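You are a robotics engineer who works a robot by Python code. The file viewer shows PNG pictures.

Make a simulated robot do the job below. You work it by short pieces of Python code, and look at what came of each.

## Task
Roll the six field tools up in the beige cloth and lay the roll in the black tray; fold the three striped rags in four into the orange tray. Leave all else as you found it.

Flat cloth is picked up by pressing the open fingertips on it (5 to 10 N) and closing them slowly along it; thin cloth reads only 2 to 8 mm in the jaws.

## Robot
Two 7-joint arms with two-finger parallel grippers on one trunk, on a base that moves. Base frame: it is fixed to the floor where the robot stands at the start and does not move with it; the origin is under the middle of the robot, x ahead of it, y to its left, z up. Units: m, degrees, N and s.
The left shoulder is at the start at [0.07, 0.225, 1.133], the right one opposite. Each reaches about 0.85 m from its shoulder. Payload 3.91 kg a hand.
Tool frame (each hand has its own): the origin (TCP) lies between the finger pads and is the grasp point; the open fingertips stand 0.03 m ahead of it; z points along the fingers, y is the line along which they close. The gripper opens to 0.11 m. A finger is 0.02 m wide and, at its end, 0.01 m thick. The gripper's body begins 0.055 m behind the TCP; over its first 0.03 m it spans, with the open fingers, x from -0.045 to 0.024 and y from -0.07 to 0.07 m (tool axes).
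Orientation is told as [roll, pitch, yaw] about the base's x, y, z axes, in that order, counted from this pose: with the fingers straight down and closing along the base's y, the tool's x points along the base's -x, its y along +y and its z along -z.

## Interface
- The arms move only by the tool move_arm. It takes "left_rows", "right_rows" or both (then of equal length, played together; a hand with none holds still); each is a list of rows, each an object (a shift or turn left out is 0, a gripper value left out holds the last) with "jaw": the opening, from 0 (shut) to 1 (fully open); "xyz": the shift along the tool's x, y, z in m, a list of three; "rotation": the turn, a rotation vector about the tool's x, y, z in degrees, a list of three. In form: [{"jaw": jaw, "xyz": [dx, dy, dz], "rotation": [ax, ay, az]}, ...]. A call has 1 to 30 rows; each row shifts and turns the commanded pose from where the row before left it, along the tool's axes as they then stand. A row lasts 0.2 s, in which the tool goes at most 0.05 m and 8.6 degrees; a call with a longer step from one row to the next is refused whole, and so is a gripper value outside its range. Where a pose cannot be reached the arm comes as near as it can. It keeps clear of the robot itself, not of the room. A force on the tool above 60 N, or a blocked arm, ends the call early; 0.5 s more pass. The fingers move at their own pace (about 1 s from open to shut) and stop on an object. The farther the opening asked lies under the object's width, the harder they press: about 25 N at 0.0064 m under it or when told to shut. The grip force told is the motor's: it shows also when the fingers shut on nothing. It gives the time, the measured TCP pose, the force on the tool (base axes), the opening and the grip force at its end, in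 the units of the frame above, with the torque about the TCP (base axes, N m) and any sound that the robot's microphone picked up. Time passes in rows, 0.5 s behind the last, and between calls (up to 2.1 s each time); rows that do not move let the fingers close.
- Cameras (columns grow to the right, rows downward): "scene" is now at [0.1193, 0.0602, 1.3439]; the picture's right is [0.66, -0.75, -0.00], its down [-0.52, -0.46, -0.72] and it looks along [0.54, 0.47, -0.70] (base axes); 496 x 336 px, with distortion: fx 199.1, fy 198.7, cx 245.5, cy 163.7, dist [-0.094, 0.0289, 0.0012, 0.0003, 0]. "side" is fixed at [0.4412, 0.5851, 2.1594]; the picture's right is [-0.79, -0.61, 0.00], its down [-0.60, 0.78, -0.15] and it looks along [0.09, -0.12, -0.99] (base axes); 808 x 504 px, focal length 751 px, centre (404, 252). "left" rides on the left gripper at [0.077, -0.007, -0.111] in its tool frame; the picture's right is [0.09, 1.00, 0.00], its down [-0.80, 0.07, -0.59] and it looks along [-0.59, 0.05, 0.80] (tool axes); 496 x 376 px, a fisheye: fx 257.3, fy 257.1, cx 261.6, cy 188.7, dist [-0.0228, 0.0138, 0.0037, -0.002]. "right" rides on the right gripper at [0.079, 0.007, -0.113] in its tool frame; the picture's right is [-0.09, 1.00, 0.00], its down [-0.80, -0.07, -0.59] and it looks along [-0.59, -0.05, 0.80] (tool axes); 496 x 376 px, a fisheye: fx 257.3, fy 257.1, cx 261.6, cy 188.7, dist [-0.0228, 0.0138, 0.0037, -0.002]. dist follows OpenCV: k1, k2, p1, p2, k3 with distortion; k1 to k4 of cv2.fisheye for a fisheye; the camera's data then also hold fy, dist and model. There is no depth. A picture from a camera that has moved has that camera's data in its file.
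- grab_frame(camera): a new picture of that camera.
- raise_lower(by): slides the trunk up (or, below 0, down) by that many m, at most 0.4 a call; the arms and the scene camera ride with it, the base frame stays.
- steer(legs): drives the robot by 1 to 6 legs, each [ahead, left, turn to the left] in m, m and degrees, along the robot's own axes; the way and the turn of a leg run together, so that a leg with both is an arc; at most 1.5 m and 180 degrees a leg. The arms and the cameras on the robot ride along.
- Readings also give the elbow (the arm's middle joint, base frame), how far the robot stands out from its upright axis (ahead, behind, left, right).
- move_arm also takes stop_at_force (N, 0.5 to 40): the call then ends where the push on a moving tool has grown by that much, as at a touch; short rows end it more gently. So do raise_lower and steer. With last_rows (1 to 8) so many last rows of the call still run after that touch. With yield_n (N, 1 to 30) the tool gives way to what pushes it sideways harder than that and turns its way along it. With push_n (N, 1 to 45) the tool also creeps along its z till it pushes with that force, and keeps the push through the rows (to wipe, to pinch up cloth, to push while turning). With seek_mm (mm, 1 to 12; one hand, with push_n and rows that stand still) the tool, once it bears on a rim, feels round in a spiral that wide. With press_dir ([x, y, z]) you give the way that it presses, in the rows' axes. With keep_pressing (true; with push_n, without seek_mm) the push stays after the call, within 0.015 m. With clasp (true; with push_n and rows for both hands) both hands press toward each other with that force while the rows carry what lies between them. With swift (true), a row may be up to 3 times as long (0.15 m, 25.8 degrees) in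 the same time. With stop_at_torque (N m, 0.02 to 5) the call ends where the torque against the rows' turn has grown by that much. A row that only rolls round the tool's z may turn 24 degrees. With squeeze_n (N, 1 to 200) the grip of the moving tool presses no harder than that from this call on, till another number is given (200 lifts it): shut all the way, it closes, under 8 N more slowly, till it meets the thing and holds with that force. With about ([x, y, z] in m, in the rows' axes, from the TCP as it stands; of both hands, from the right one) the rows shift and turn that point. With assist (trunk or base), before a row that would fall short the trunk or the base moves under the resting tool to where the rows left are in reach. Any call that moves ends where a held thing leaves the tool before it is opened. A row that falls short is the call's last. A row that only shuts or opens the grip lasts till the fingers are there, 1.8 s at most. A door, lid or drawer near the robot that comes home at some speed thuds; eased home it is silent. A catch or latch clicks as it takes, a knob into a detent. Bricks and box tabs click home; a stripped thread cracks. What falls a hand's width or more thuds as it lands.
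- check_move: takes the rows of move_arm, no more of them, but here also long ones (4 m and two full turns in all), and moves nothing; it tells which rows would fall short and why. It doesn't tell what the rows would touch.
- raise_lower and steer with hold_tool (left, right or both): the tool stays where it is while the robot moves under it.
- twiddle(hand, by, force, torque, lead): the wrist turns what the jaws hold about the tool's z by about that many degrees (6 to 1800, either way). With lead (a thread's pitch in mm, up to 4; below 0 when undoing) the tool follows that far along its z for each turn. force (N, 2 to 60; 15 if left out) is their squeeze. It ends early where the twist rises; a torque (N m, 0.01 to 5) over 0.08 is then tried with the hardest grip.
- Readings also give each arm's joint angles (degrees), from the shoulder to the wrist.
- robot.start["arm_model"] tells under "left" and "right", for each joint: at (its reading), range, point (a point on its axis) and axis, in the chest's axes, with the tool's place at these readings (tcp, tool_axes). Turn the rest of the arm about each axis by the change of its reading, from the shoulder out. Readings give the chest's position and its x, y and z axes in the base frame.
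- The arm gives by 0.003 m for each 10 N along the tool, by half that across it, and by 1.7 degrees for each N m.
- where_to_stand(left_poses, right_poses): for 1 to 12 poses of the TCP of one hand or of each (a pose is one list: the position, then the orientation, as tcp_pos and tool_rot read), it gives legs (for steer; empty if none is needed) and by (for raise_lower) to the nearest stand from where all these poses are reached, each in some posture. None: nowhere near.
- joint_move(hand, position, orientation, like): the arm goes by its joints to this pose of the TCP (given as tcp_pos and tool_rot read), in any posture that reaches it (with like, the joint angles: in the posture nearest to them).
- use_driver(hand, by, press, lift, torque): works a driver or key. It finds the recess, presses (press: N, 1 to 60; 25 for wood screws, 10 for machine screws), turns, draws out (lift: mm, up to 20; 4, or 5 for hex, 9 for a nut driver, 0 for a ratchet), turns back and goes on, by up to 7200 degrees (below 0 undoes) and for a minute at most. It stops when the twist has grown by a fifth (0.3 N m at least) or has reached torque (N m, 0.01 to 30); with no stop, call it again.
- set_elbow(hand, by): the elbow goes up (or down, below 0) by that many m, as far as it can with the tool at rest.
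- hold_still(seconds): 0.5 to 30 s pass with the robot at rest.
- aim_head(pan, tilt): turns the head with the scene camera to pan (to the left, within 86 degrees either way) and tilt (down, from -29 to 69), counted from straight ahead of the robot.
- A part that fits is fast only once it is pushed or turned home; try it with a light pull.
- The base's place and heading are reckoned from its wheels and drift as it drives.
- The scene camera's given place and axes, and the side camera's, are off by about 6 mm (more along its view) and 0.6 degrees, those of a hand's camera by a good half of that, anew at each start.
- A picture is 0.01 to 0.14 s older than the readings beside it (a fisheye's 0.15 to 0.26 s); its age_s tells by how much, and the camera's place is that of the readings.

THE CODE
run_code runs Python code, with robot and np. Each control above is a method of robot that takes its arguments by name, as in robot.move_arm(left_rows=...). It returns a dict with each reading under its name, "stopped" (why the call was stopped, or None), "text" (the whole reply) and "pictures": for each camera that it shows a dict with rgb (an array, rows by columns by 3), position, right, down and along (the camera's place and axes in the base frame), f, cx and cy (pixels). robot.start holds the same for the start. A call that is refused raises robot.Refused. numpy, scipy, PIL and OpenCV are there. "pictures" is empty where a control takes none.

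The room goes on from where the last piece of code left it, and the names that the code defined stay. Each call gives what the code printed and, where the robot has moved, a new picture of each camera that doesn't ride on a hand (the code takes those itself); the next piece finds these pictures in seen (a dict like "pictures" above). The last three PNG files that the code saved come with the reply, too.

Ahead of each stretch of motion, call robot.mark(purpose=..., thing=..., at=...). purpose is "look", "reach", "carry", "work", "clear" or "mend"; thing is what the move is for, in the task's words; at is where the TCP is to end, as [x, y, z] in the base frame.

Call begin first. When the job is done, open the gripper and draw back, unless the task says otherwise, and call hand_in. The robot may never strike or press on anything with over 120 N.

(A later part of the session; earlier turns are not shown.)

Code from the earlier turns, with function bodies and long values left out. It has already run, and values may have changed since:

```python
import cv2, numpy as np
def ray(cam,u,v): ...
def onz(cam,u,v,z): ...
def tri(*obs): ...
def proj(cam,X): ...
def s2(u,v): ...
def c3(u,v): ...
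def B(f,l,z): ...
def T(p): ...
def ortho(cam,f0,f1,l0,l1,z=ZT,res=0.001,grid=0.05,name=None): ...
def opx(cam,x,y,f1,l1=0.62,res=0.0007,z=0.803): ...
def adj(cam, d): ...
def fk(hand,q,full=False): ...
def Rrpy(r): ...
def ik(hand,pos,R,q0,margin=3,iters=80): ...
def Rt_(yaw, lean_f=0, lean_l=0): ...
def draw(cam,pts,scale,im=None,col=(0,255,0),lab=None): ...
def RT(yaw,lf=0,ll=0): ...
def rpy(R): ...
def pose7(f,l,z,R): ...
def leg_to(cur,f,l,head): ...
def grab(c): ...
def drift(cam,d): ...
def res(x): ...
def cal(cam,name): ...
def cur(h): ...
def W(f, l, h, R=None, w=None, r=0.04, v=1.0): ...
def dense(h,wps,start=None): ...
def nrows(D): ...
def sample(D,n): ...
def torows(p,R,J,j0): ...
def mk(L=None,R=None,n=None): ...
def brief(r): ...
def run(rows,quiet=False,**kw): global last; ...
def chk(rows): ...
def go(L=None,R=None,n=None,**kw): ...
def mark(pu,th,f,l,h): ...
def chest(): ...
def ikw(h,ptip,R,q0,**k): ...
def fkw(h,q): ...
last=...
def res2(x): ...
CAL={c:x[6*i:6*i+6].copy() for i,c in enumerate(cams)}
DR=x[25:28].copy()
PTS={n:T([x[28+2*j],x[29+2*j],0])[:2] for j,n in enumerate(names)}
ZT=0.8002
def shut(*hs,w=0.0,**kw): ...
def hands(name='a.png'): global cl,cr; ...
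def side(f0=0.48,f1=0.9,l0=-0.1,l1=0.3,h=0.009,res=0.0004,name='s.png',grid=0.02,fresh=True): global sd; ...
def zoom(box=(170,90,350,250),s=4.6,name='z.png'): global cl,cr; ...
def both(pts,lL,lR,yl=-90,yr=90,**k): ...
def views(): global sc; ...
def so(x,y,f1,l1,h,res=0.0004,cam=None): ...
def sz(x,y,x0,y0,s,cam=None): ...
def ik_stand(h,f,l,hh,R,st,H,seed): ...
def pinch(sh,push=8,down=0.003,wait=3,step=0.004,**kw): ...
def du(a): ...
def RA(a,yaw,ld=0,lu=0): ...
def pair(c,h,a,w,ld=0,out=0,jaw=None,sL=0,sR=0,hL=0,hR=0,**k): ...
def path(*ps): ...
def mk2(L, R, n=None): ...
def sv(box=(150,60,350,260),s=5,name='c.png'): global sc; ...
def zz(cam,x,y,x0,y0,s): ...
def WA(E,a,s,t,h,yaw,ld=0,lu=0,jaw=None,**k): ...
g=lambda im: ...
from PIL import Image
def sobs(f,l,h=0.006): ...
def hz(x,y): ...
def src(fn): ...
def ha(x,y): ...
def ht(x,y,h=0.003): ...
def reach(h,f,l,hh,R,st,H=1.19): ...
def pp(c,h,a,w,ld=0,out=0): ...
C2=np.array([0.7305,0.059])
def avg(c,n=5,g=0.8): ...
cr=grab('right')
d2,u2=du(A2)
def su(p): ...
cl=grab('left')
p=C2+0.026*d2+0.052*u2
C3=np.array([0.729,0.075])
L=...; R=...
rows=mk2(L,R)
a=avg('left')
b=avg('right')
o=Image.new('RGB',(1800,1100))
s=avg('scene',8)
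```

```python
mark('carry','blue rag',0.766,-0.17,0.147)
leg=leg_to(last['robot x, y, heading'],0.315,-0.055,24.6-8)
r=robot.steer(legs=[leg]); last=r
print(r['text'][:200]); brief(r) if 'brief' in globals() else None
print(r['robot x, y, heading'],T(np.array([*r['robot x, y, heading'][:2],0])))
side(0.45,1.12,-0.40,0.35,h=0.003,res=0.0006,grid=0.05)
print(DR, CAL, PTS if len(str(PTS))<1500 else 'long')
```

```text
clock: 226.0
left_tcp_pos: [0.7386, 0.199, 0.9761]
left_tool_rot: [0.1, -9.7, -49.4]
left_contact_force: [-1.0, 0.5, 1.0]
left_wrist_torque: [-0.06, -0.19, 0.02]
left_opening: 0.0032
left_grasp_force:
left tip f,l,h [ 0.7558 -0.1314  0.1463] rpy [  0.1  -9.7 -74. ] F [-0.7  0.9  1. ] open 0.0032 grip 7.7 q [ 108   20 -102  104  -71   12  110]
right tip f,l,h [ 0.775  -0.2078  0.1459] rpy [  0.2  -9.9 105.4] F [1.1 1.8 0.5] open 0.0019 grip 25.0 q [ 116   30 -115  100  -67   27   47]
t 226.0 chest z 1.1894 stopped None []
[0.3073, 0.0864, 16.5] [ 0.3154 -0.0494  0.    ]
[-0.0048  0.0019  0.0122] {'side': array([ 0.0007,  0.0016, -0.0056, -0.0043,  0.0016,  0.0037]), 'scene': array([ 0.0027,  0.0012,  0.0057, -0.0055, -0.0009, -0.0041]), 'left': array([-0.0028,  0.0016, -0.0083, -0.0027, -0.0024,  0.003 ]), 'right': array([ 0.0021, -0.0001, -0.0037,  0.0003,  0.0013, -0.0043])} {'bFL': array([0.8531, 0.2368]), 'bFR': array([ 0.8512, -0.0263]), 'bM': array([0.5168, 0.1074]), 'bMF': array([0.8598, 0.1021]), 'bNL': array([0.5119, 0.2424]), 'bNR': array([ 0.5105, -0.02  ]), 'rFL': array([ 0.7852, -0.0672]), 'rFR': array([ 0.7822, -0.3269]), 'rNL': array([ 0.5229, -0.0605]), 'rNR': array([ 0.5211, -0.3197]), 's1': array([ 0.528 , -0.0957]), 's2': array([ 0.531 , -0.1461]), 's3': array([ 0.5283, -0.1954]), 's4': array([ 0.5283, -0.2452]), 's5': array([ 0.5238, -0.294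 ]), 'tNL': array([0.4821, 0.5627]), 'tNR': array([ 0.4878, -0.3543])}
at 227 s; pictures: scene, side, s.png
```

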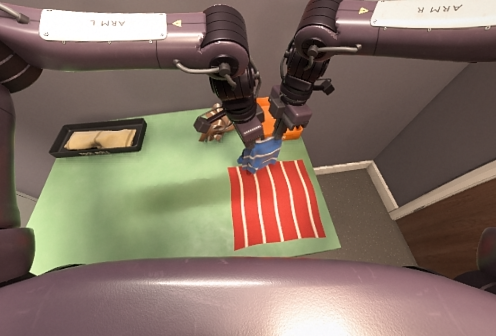

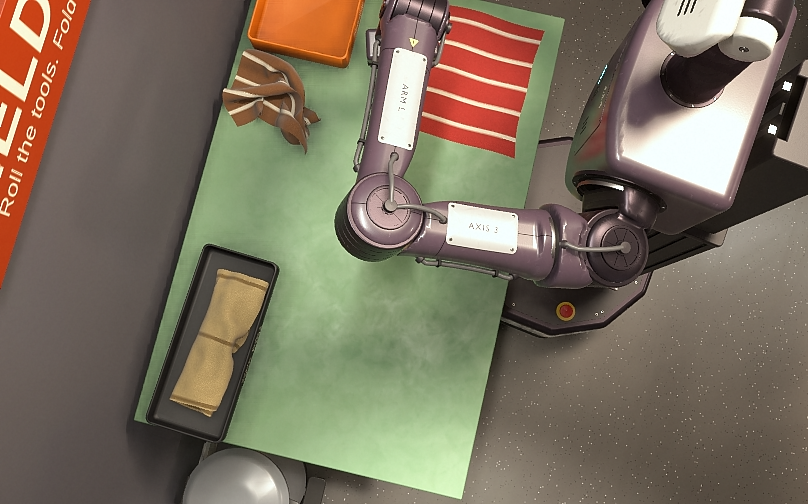

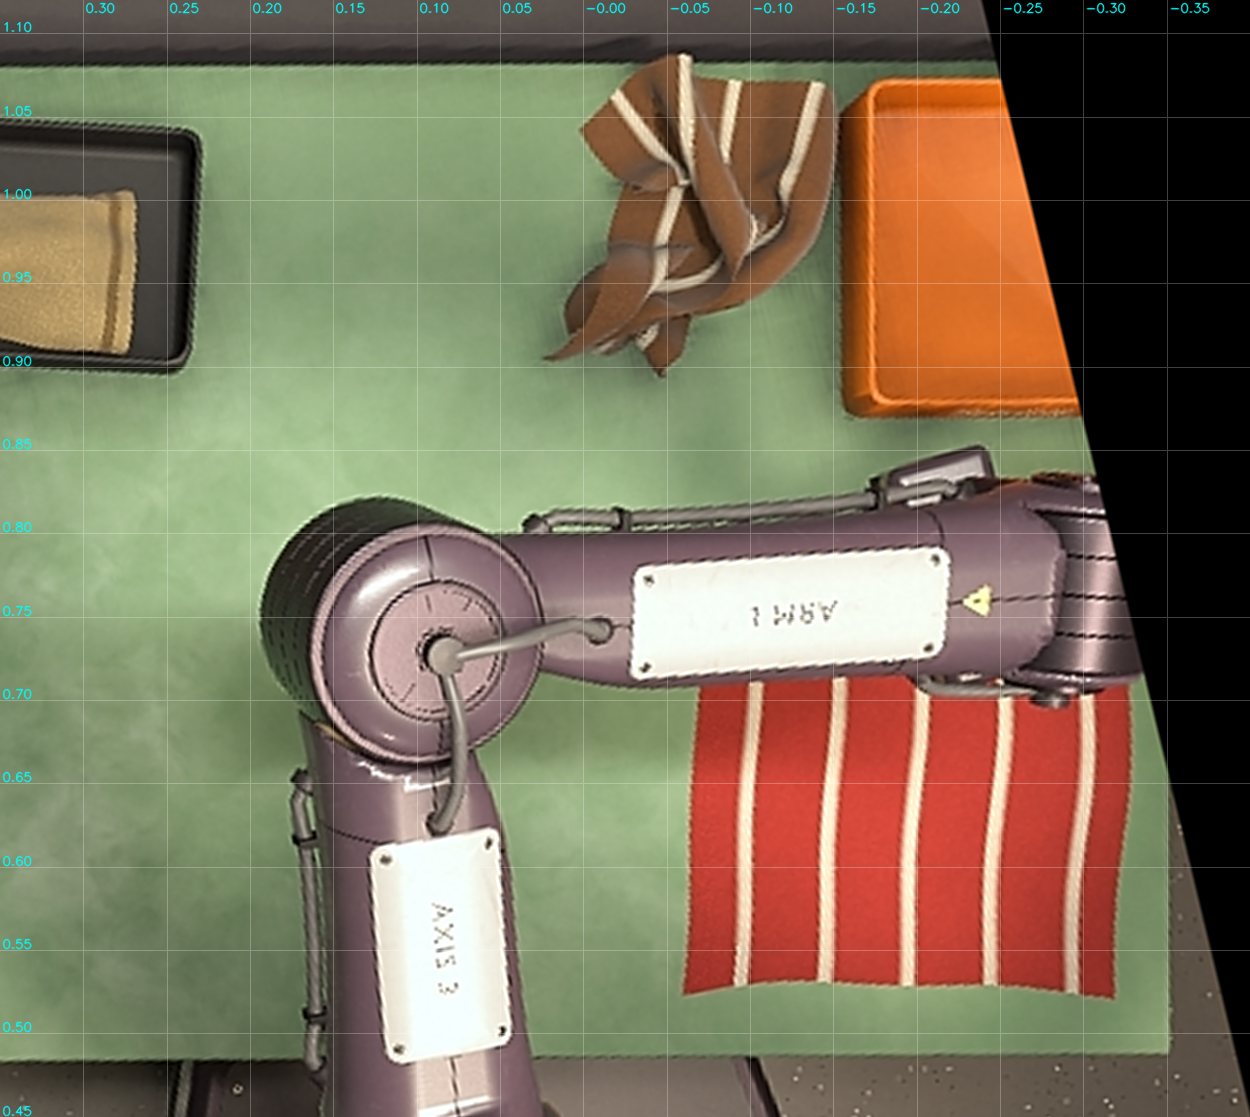

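```python
def acam(c,n=6):
    cam=cal(grab(c),c) if c in('scene','side') else grab(c)
    m=np.mean([grab(c)['rgb'].astype(float) for _ in range(n)],0)
    cam=dict(cam); cam['rgb']=m.astype(np.uint8); return cam
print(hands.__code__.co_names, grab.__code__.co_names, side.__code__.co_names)
sc=acam('scene')
ortho(sc,0.45,1.12,-0.40,0.35,z=ZT+0.002,res=0.0006,grid=0.05,name='a.png')
hands()
cr_=cr; ortho(cr,0.45,1.12,-0.40,0.0,z=ZT+0.002,res=0.0006,grid=0.05,name='b.png')
ortho(cl,0.45,1.12,-0.40,0.35,z=ZT+0.002,res=0.0006,grid=0.05,name='c.png')
ortho(sc,0.45,1.12,-0.40,0.35,z=ZT+0.002,res=0.0006,grid=0.05,name='a.png');
```

```text
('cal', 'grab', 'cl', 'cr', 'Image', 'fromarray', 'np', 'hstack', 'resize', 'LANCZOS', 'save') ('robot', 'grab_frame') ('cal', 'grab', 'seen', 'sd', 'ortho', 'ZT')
at 227 s; pictures: b.png, c.png, a.png
```

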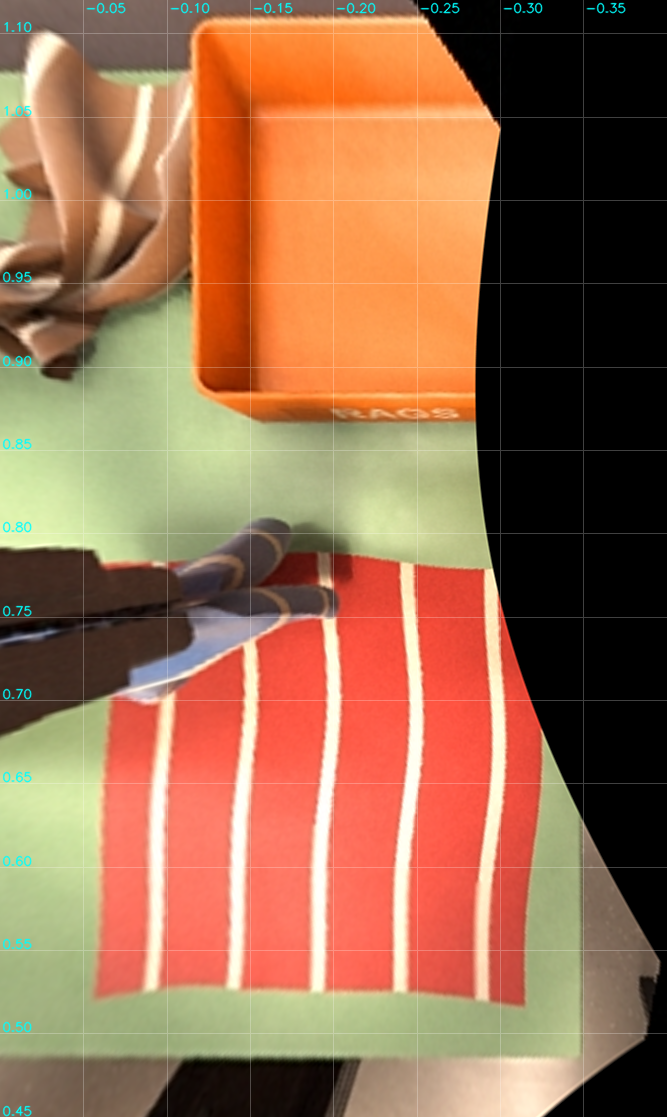

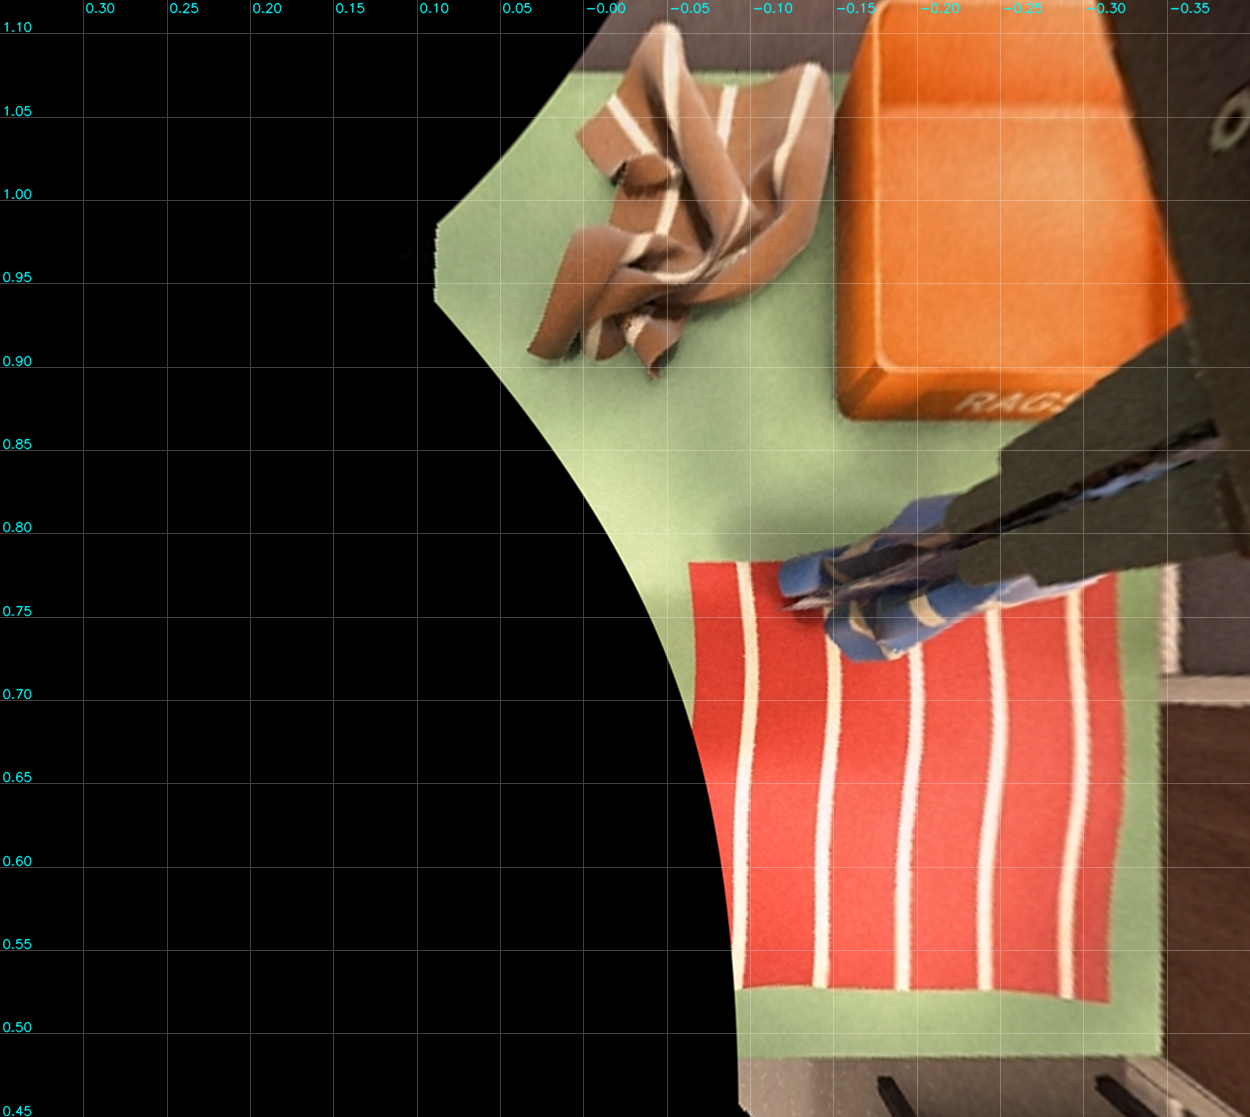

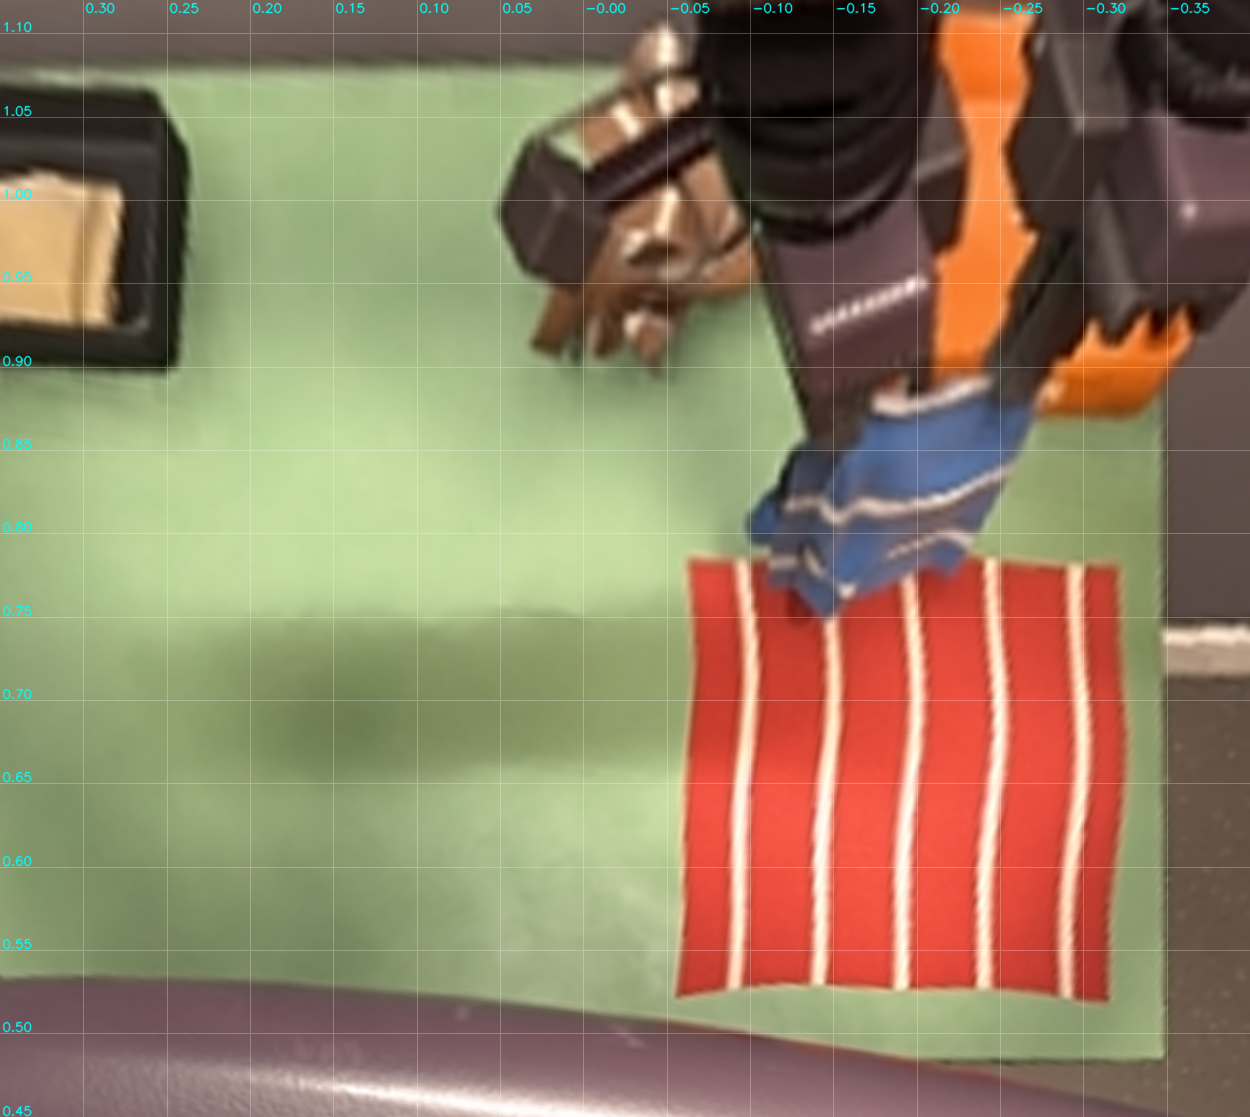

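```python
LT=-0.244
mark('carry','blue rag',0.965,LT,0.092)
L,R=path(pair((0.83,-0.205),0.185,8,0.078,3,10,0.0),pair((0.995,LT),0.185,0,0.078,14,10,0.0,r=0.03),pair((1.018,LT),0.122,0,0.078,20,10,0.0,r=0.012,v=0.5),
         pair((0.995,LT),0.108,0,0.078,22,10,0.0,r=0.01,v=0.4),pair((0.965,LT),0.092,0,0.078,24,10,0.0,v=0.4))
rows=mk2(L,R); c=chk(rows)
if 'every row' in c['text']:
    r=run(rows); hands(); sv()
```

```text
13 rows: every row is in reach
left tip f,l,h [ 0.964  -0.2045  0.093 ] rpy [ 24.2  -9.7 -92.3] F [-0.3  0.6  1.5] open 0.0032 grip 7.6 q [ 102   -3 -119   61  -53    4   78]
right tip f,l,h [ 0.9652 -0.2825  0.0919] rpy [-24.1  -9.8  92.3] F [ 1.2 -0.1  1. ] open 0.0019 grip 25.1 q [ 103   30 -118   76  -46    8   43]
t 230.2 chest z 1.189 stopped None ["left joints allow a turn about the tool's z of: [170.0, -160.0]", "right joints allow a turn about the tool's z of: [150.0, -170.0]"]
at 230 s; pictures: scene, side, a.png, c.png
```

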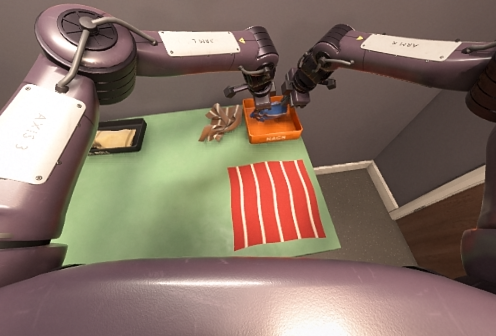

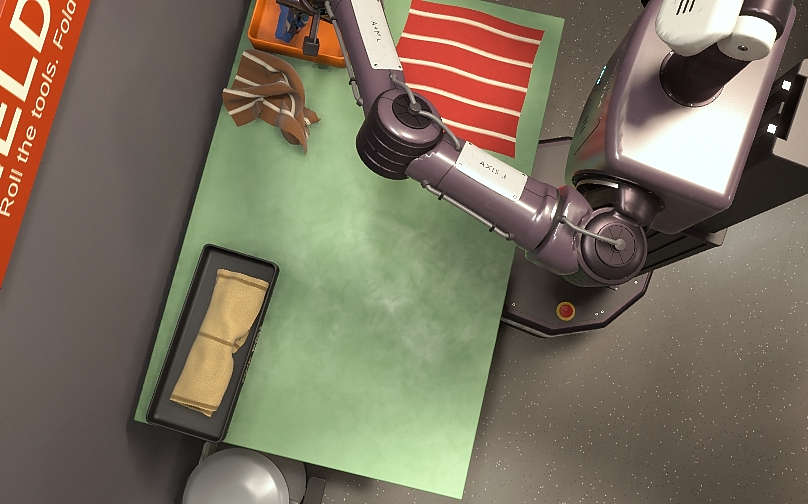

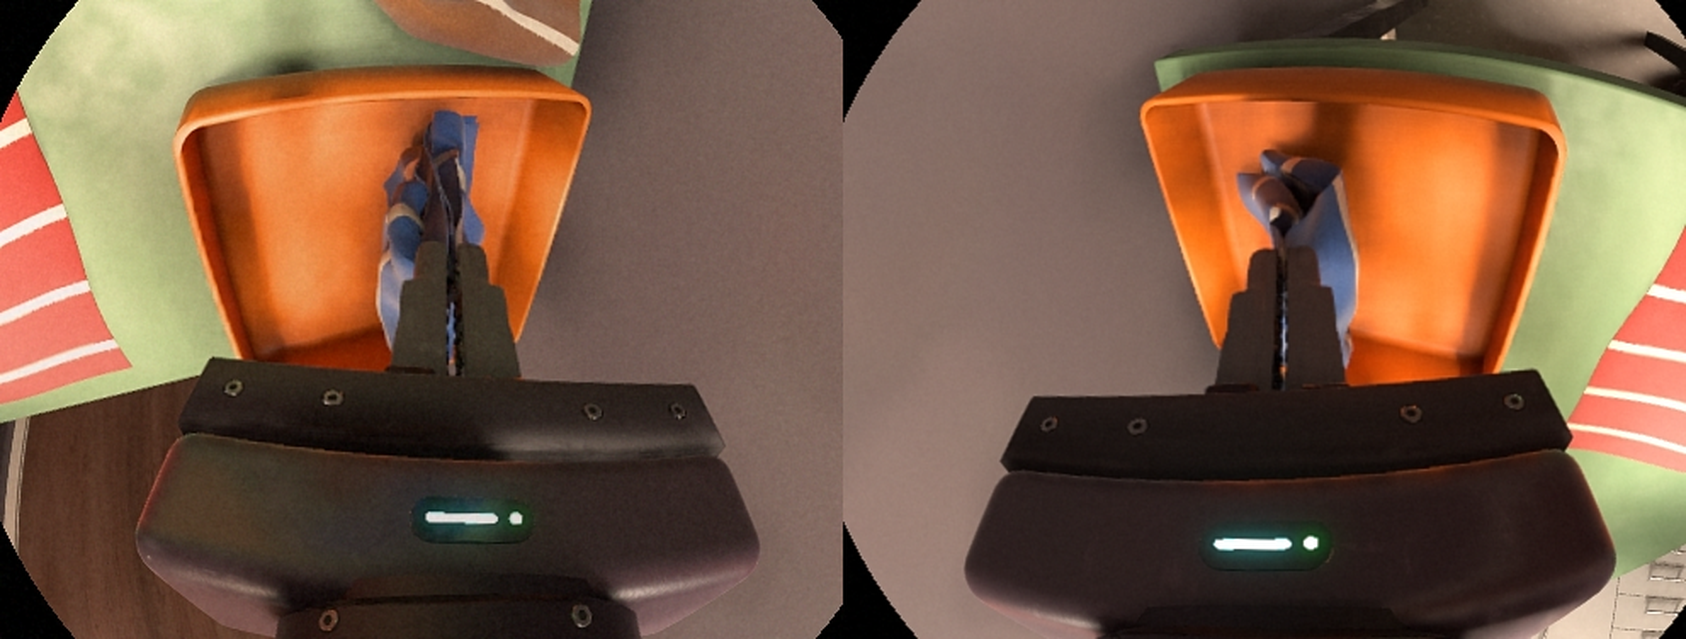

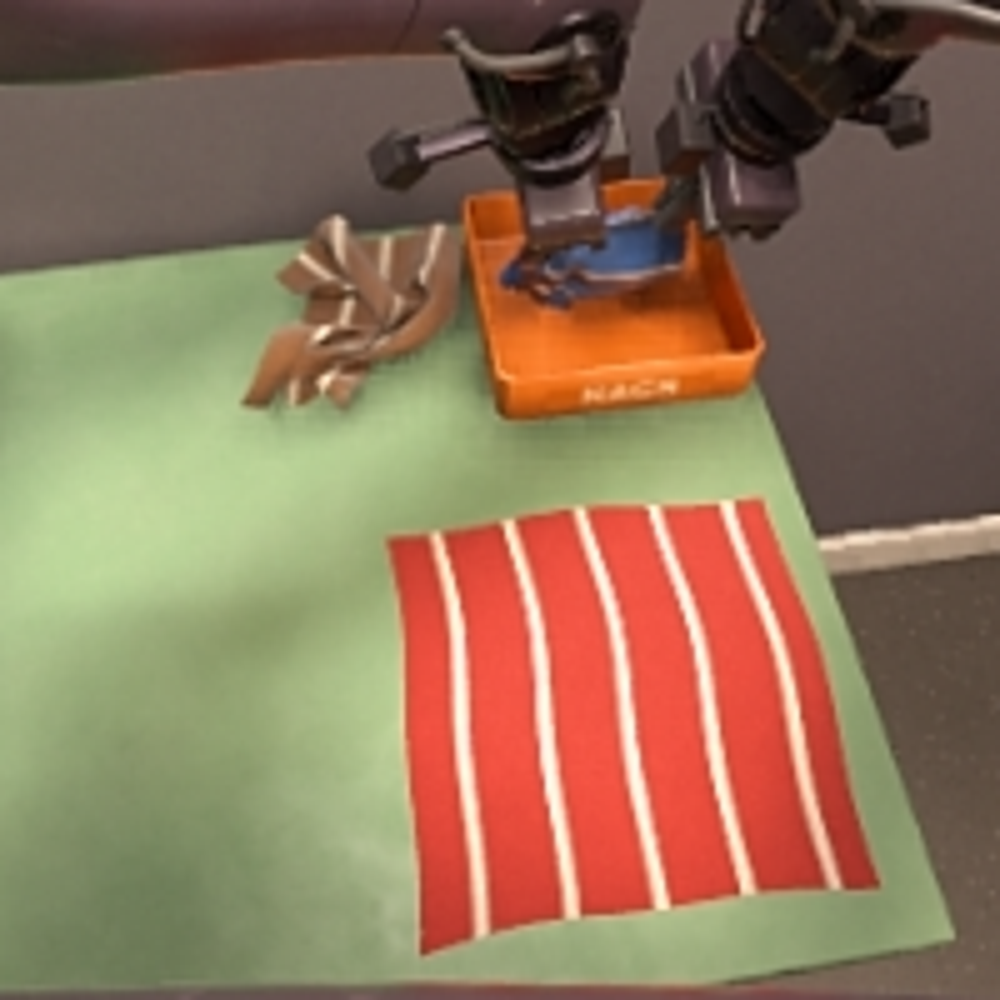

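```python
def zh(bl=(200,50,310,190),br=(200,60,310,200),s=8,name='a.png'):
    a=avg('left',4); b=avg('right',4)
    w=(bl[2]-bl[0])*s; h=(bl[3]-bl[1])*s; w2=(br[2]-br[0])*s; h2=(br[3]-br[1])*s
    o=Image.new('RGB',(w+w2,max(h,h2)))
    o.paste(a.crop(bl).resize((w,h),Image.LANCZOS),(0,0)); o.paste(b.crop(br).resize((w2,h2),Image.LANCZOS),(w,0)); o.save(name)
zh()
for p in [(455,112),(478,118),(1265,151),(1238,174),(1330,168)]: print(p,ht(*p,0.005))
```

```text
(455, 112) [ 1.0012 -0.1772]
(478, 118) [ 1.0158 -0.1811]
(1265, 151) [ 1.0133 -0.2874]
(1238, 174) [ 1.0341 -0.2708]
(1330, 168) [ 0.9755 -0.28  ]
at 230 s; pictures: a.png
```

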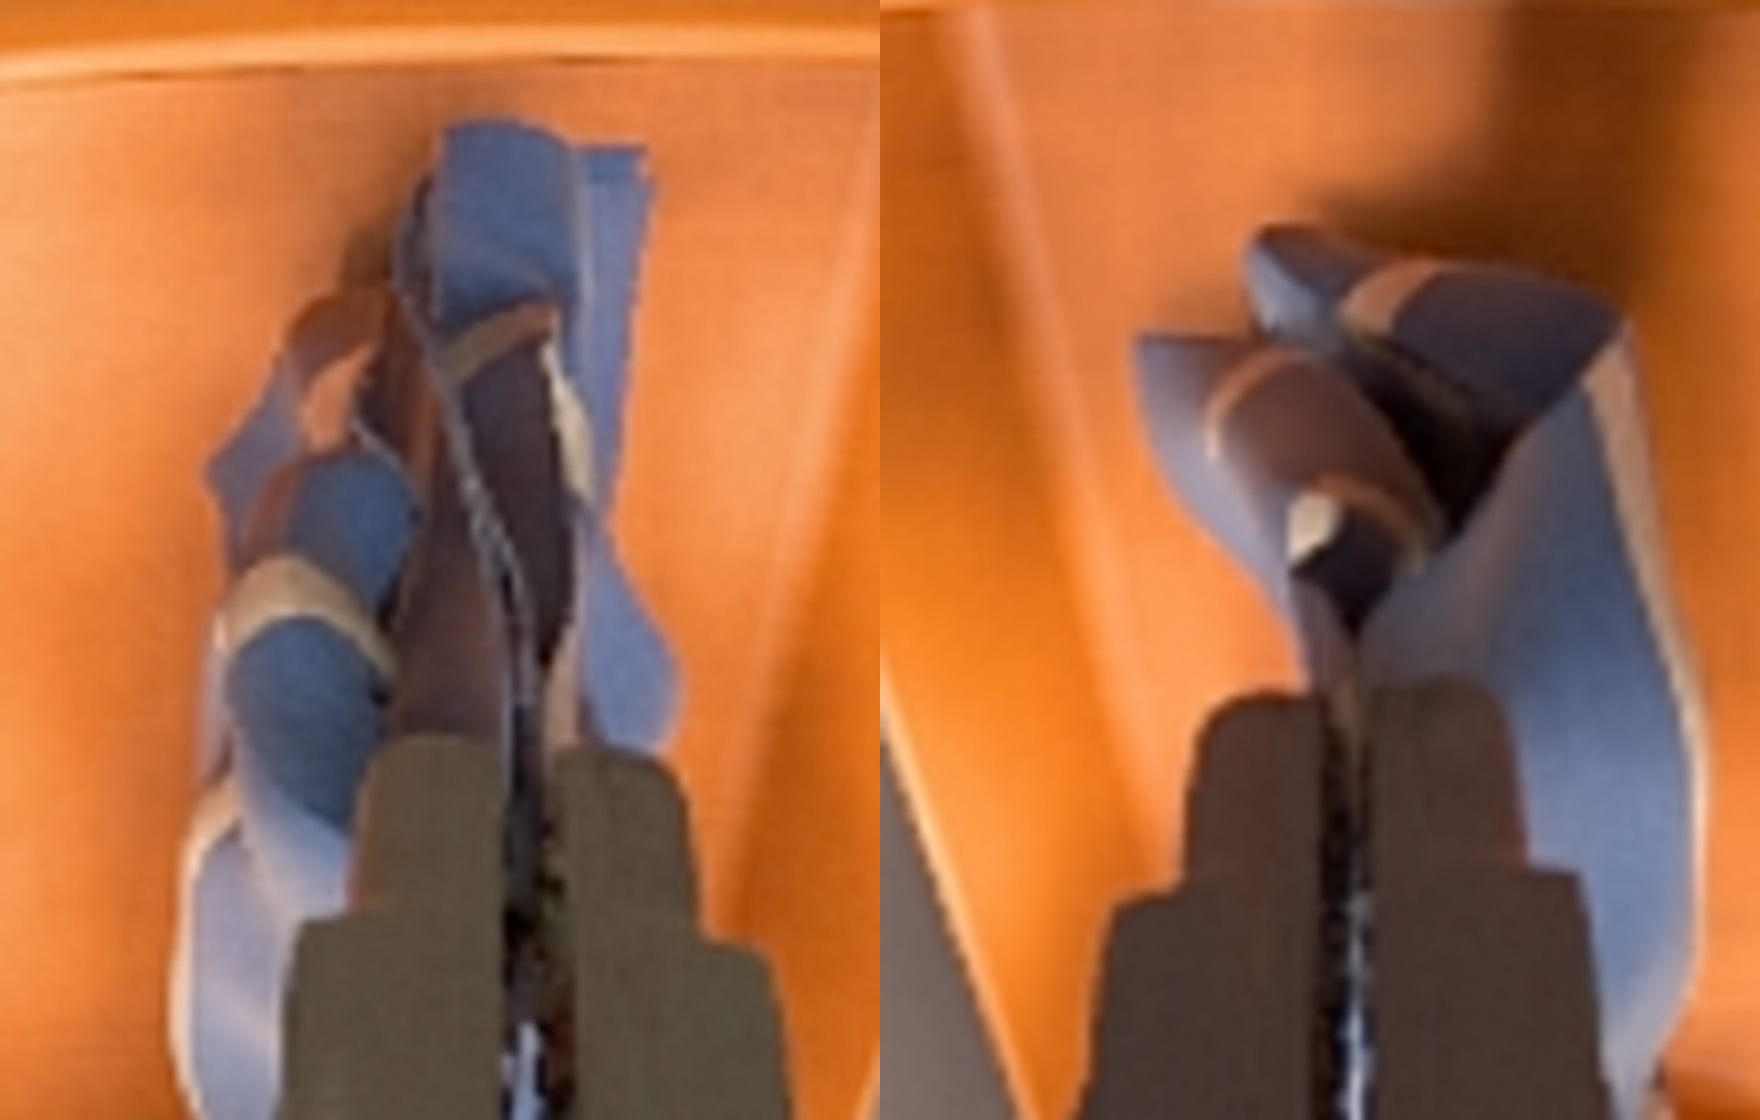

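```python
mark('carry','blue rag',0.918,LT,0.024)
L,R=path(pair((0.938,LT),0.066,0,0.078,24,10,0.0,r=0.01,v=0.4),pair((0.923,LT),0.042,0,0.078,23,10,0.0,r=0.008,v=0.4),pair((0.918,LT),0.024,0,0.078,22,10,0.0,v=0.3))
r=run(mk2(L,R))
mark('clear','blue rag',0.89,LT,0.11)
r=run({'left_rows':[{'jaw':0.017/0.11}],'right_rows':[{'jaw':0.017/0.11}]})
L,R=path(pair((0.910,LT),0.056,0,0.080,20,10,0.017,r=0.01,v=0.4),pair((0.89,LT),0.11,0,0.10,12,8,0.03))
r=run(mk2(L,R)); hands(); sv()
```

```text
left tip f,l,h [ 0.9185 -0.2049  0.0236] rpy [ 22.4  -9.8 -91.9] F [-1.4  0.5  2.6] open 0.0032 grip 7.4 q [  97   -2 -121   68  -50   -3   82]
right tip f,l,h [ 0.9178 -0.2831  0.0238] rpy [-22.6  -9.6  91.7] F [0.8 1.1 0.5] open 0.0019 grip 24.9 q [  98   34 -121   84  -41    0   45]
t 232.2 chest z 1.1891 stopped None ["left joints allow a turn about the tool's z of: [170.0, -160.0]", "right joints allow a turn about the tool's z of: [150.0, -170.0]"]
left tip f,l,h [ 0.9189 -0.2048  0.0236] rpy [ 22.4  -9.7 -91.9] F [-1.3  0.9  2.3] open 0.017 grip 0.2 q [  97   -2 -121   68  -50   -3   82]
right tip f,l,h [ 0.9182 -0.2828  0.0238] rpy [-22.6  -9.7  91.7] F [0.7 0.9 0.3] open 0.017 grip 0.2 q [  98   34 -121   84  -41    0   45]
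t 233.0 chest z 1.1891 stopped None ["left joints allow a turn about the tool's z of: [170.0, -160.0]", "right joints allow a turn about the tool's z of: [150.0, -170.0]"]
left tip f,l,h [ 0.8897 -0.1943  0.11  ] rpy [ 11.9  -8.2 -90.8] F [-1.1 -0.4  0.2] open 0.0301 grip 0.1 q [ 106    1 -114   70  -62   12   81]
right tip f,l,h [ 0.8903 -0.2946  0.1106] rpy [-11.8  -7.8  90.6] F [ 1.7  1.2 -0.9] open 0.0301 grip 0.1 q [ 110   32 -119   84  -58   15   46]
t 235.0 chest z 1.1892 stopped None ["left joints allow a turn about the tool's z of: [280.0, -100.0]", "right joints allow a turn about the tool's z of: [140.0, -230.0]"]
at 235 s; pictures: scene, side, a.png, c.png
```

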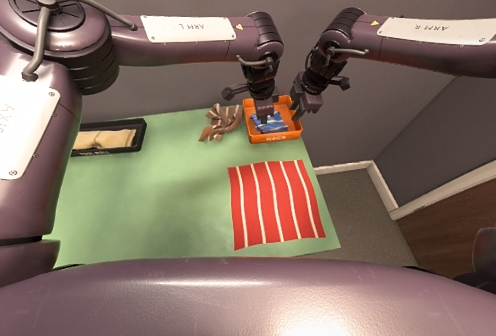

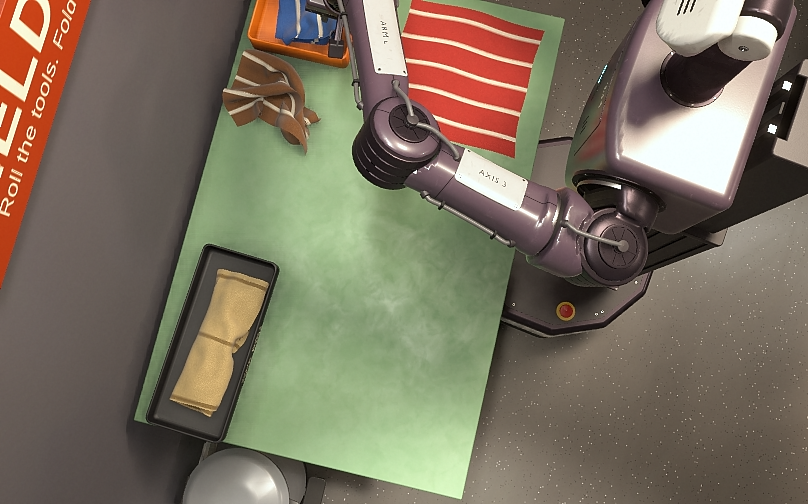

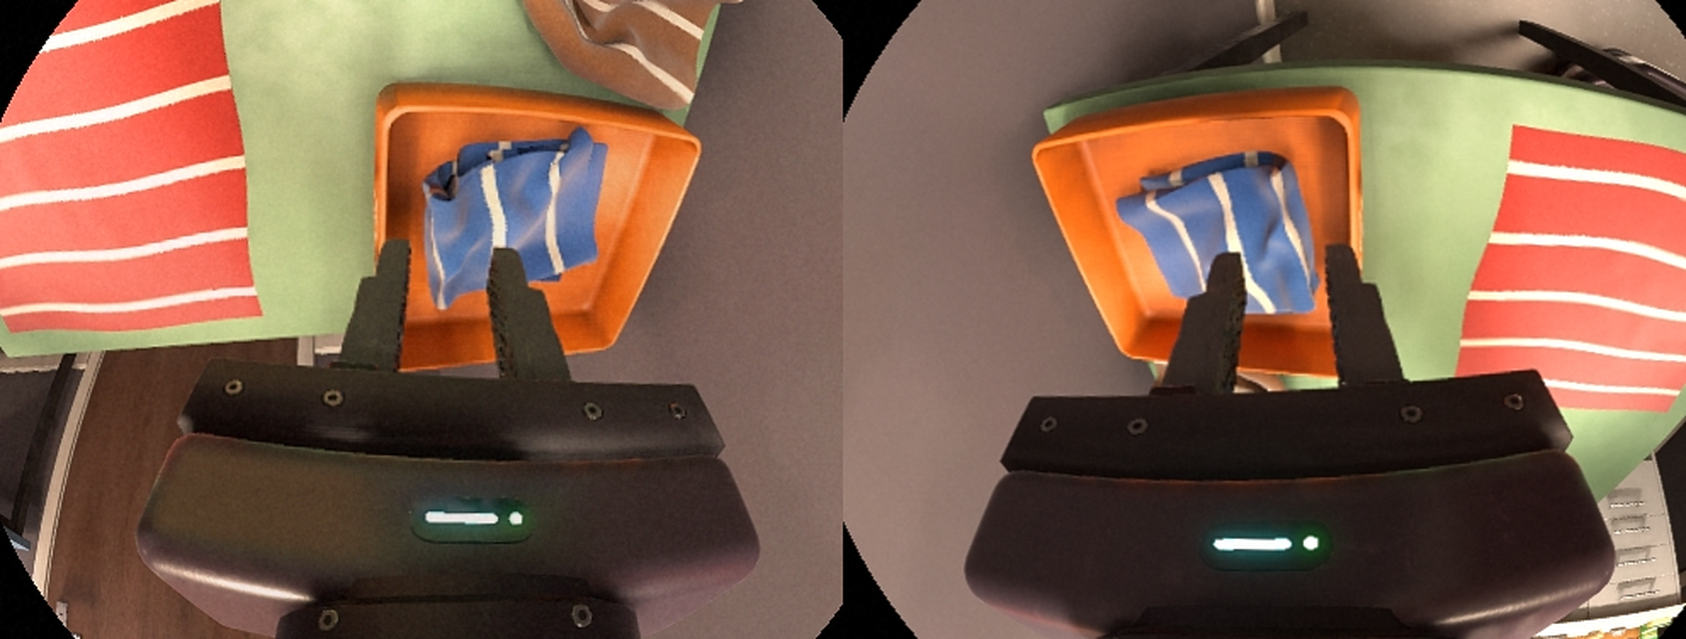

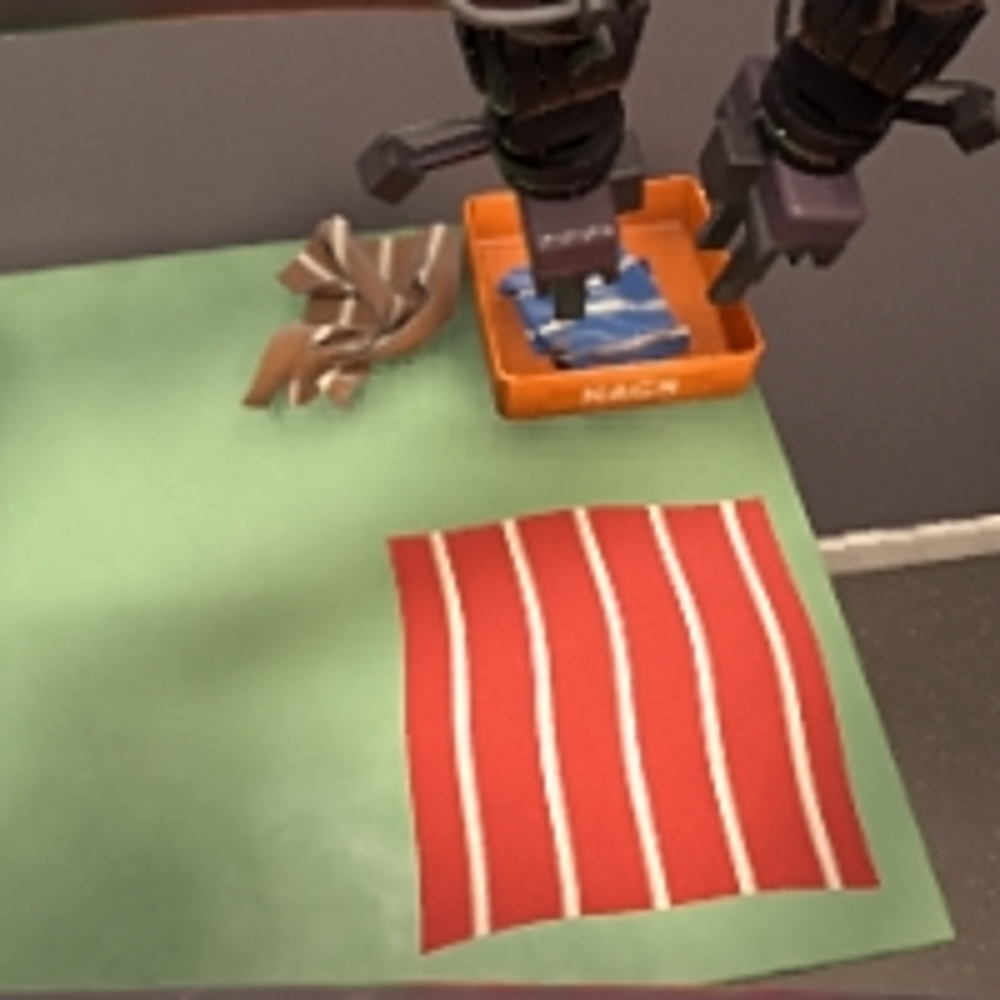

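```python
zh((235,60,370,195),(150,70,295,200),7)
o=Image.new('RGB',(1600,800))
ortho(cl,0.86,1.06,-0.345,-0.145,z=ZT+0.015,res=0.00025,grid=0.02,name='t1.png'); ortho(cr,0.86,1.06,-0.345,-0.145,z=ZT+0.015,res=0.00025,grid=0.02,name='t2.png')
o.paste(Image.open('t1.png'),(0,0)); o.paste(Image.open('t2.png'),(800,0)); o.save('b.png')
zh((235,60,370,195),(150,70,295,200),7)
```

```text
at 235 s; pictures: t2.png, b.png, a.png
```

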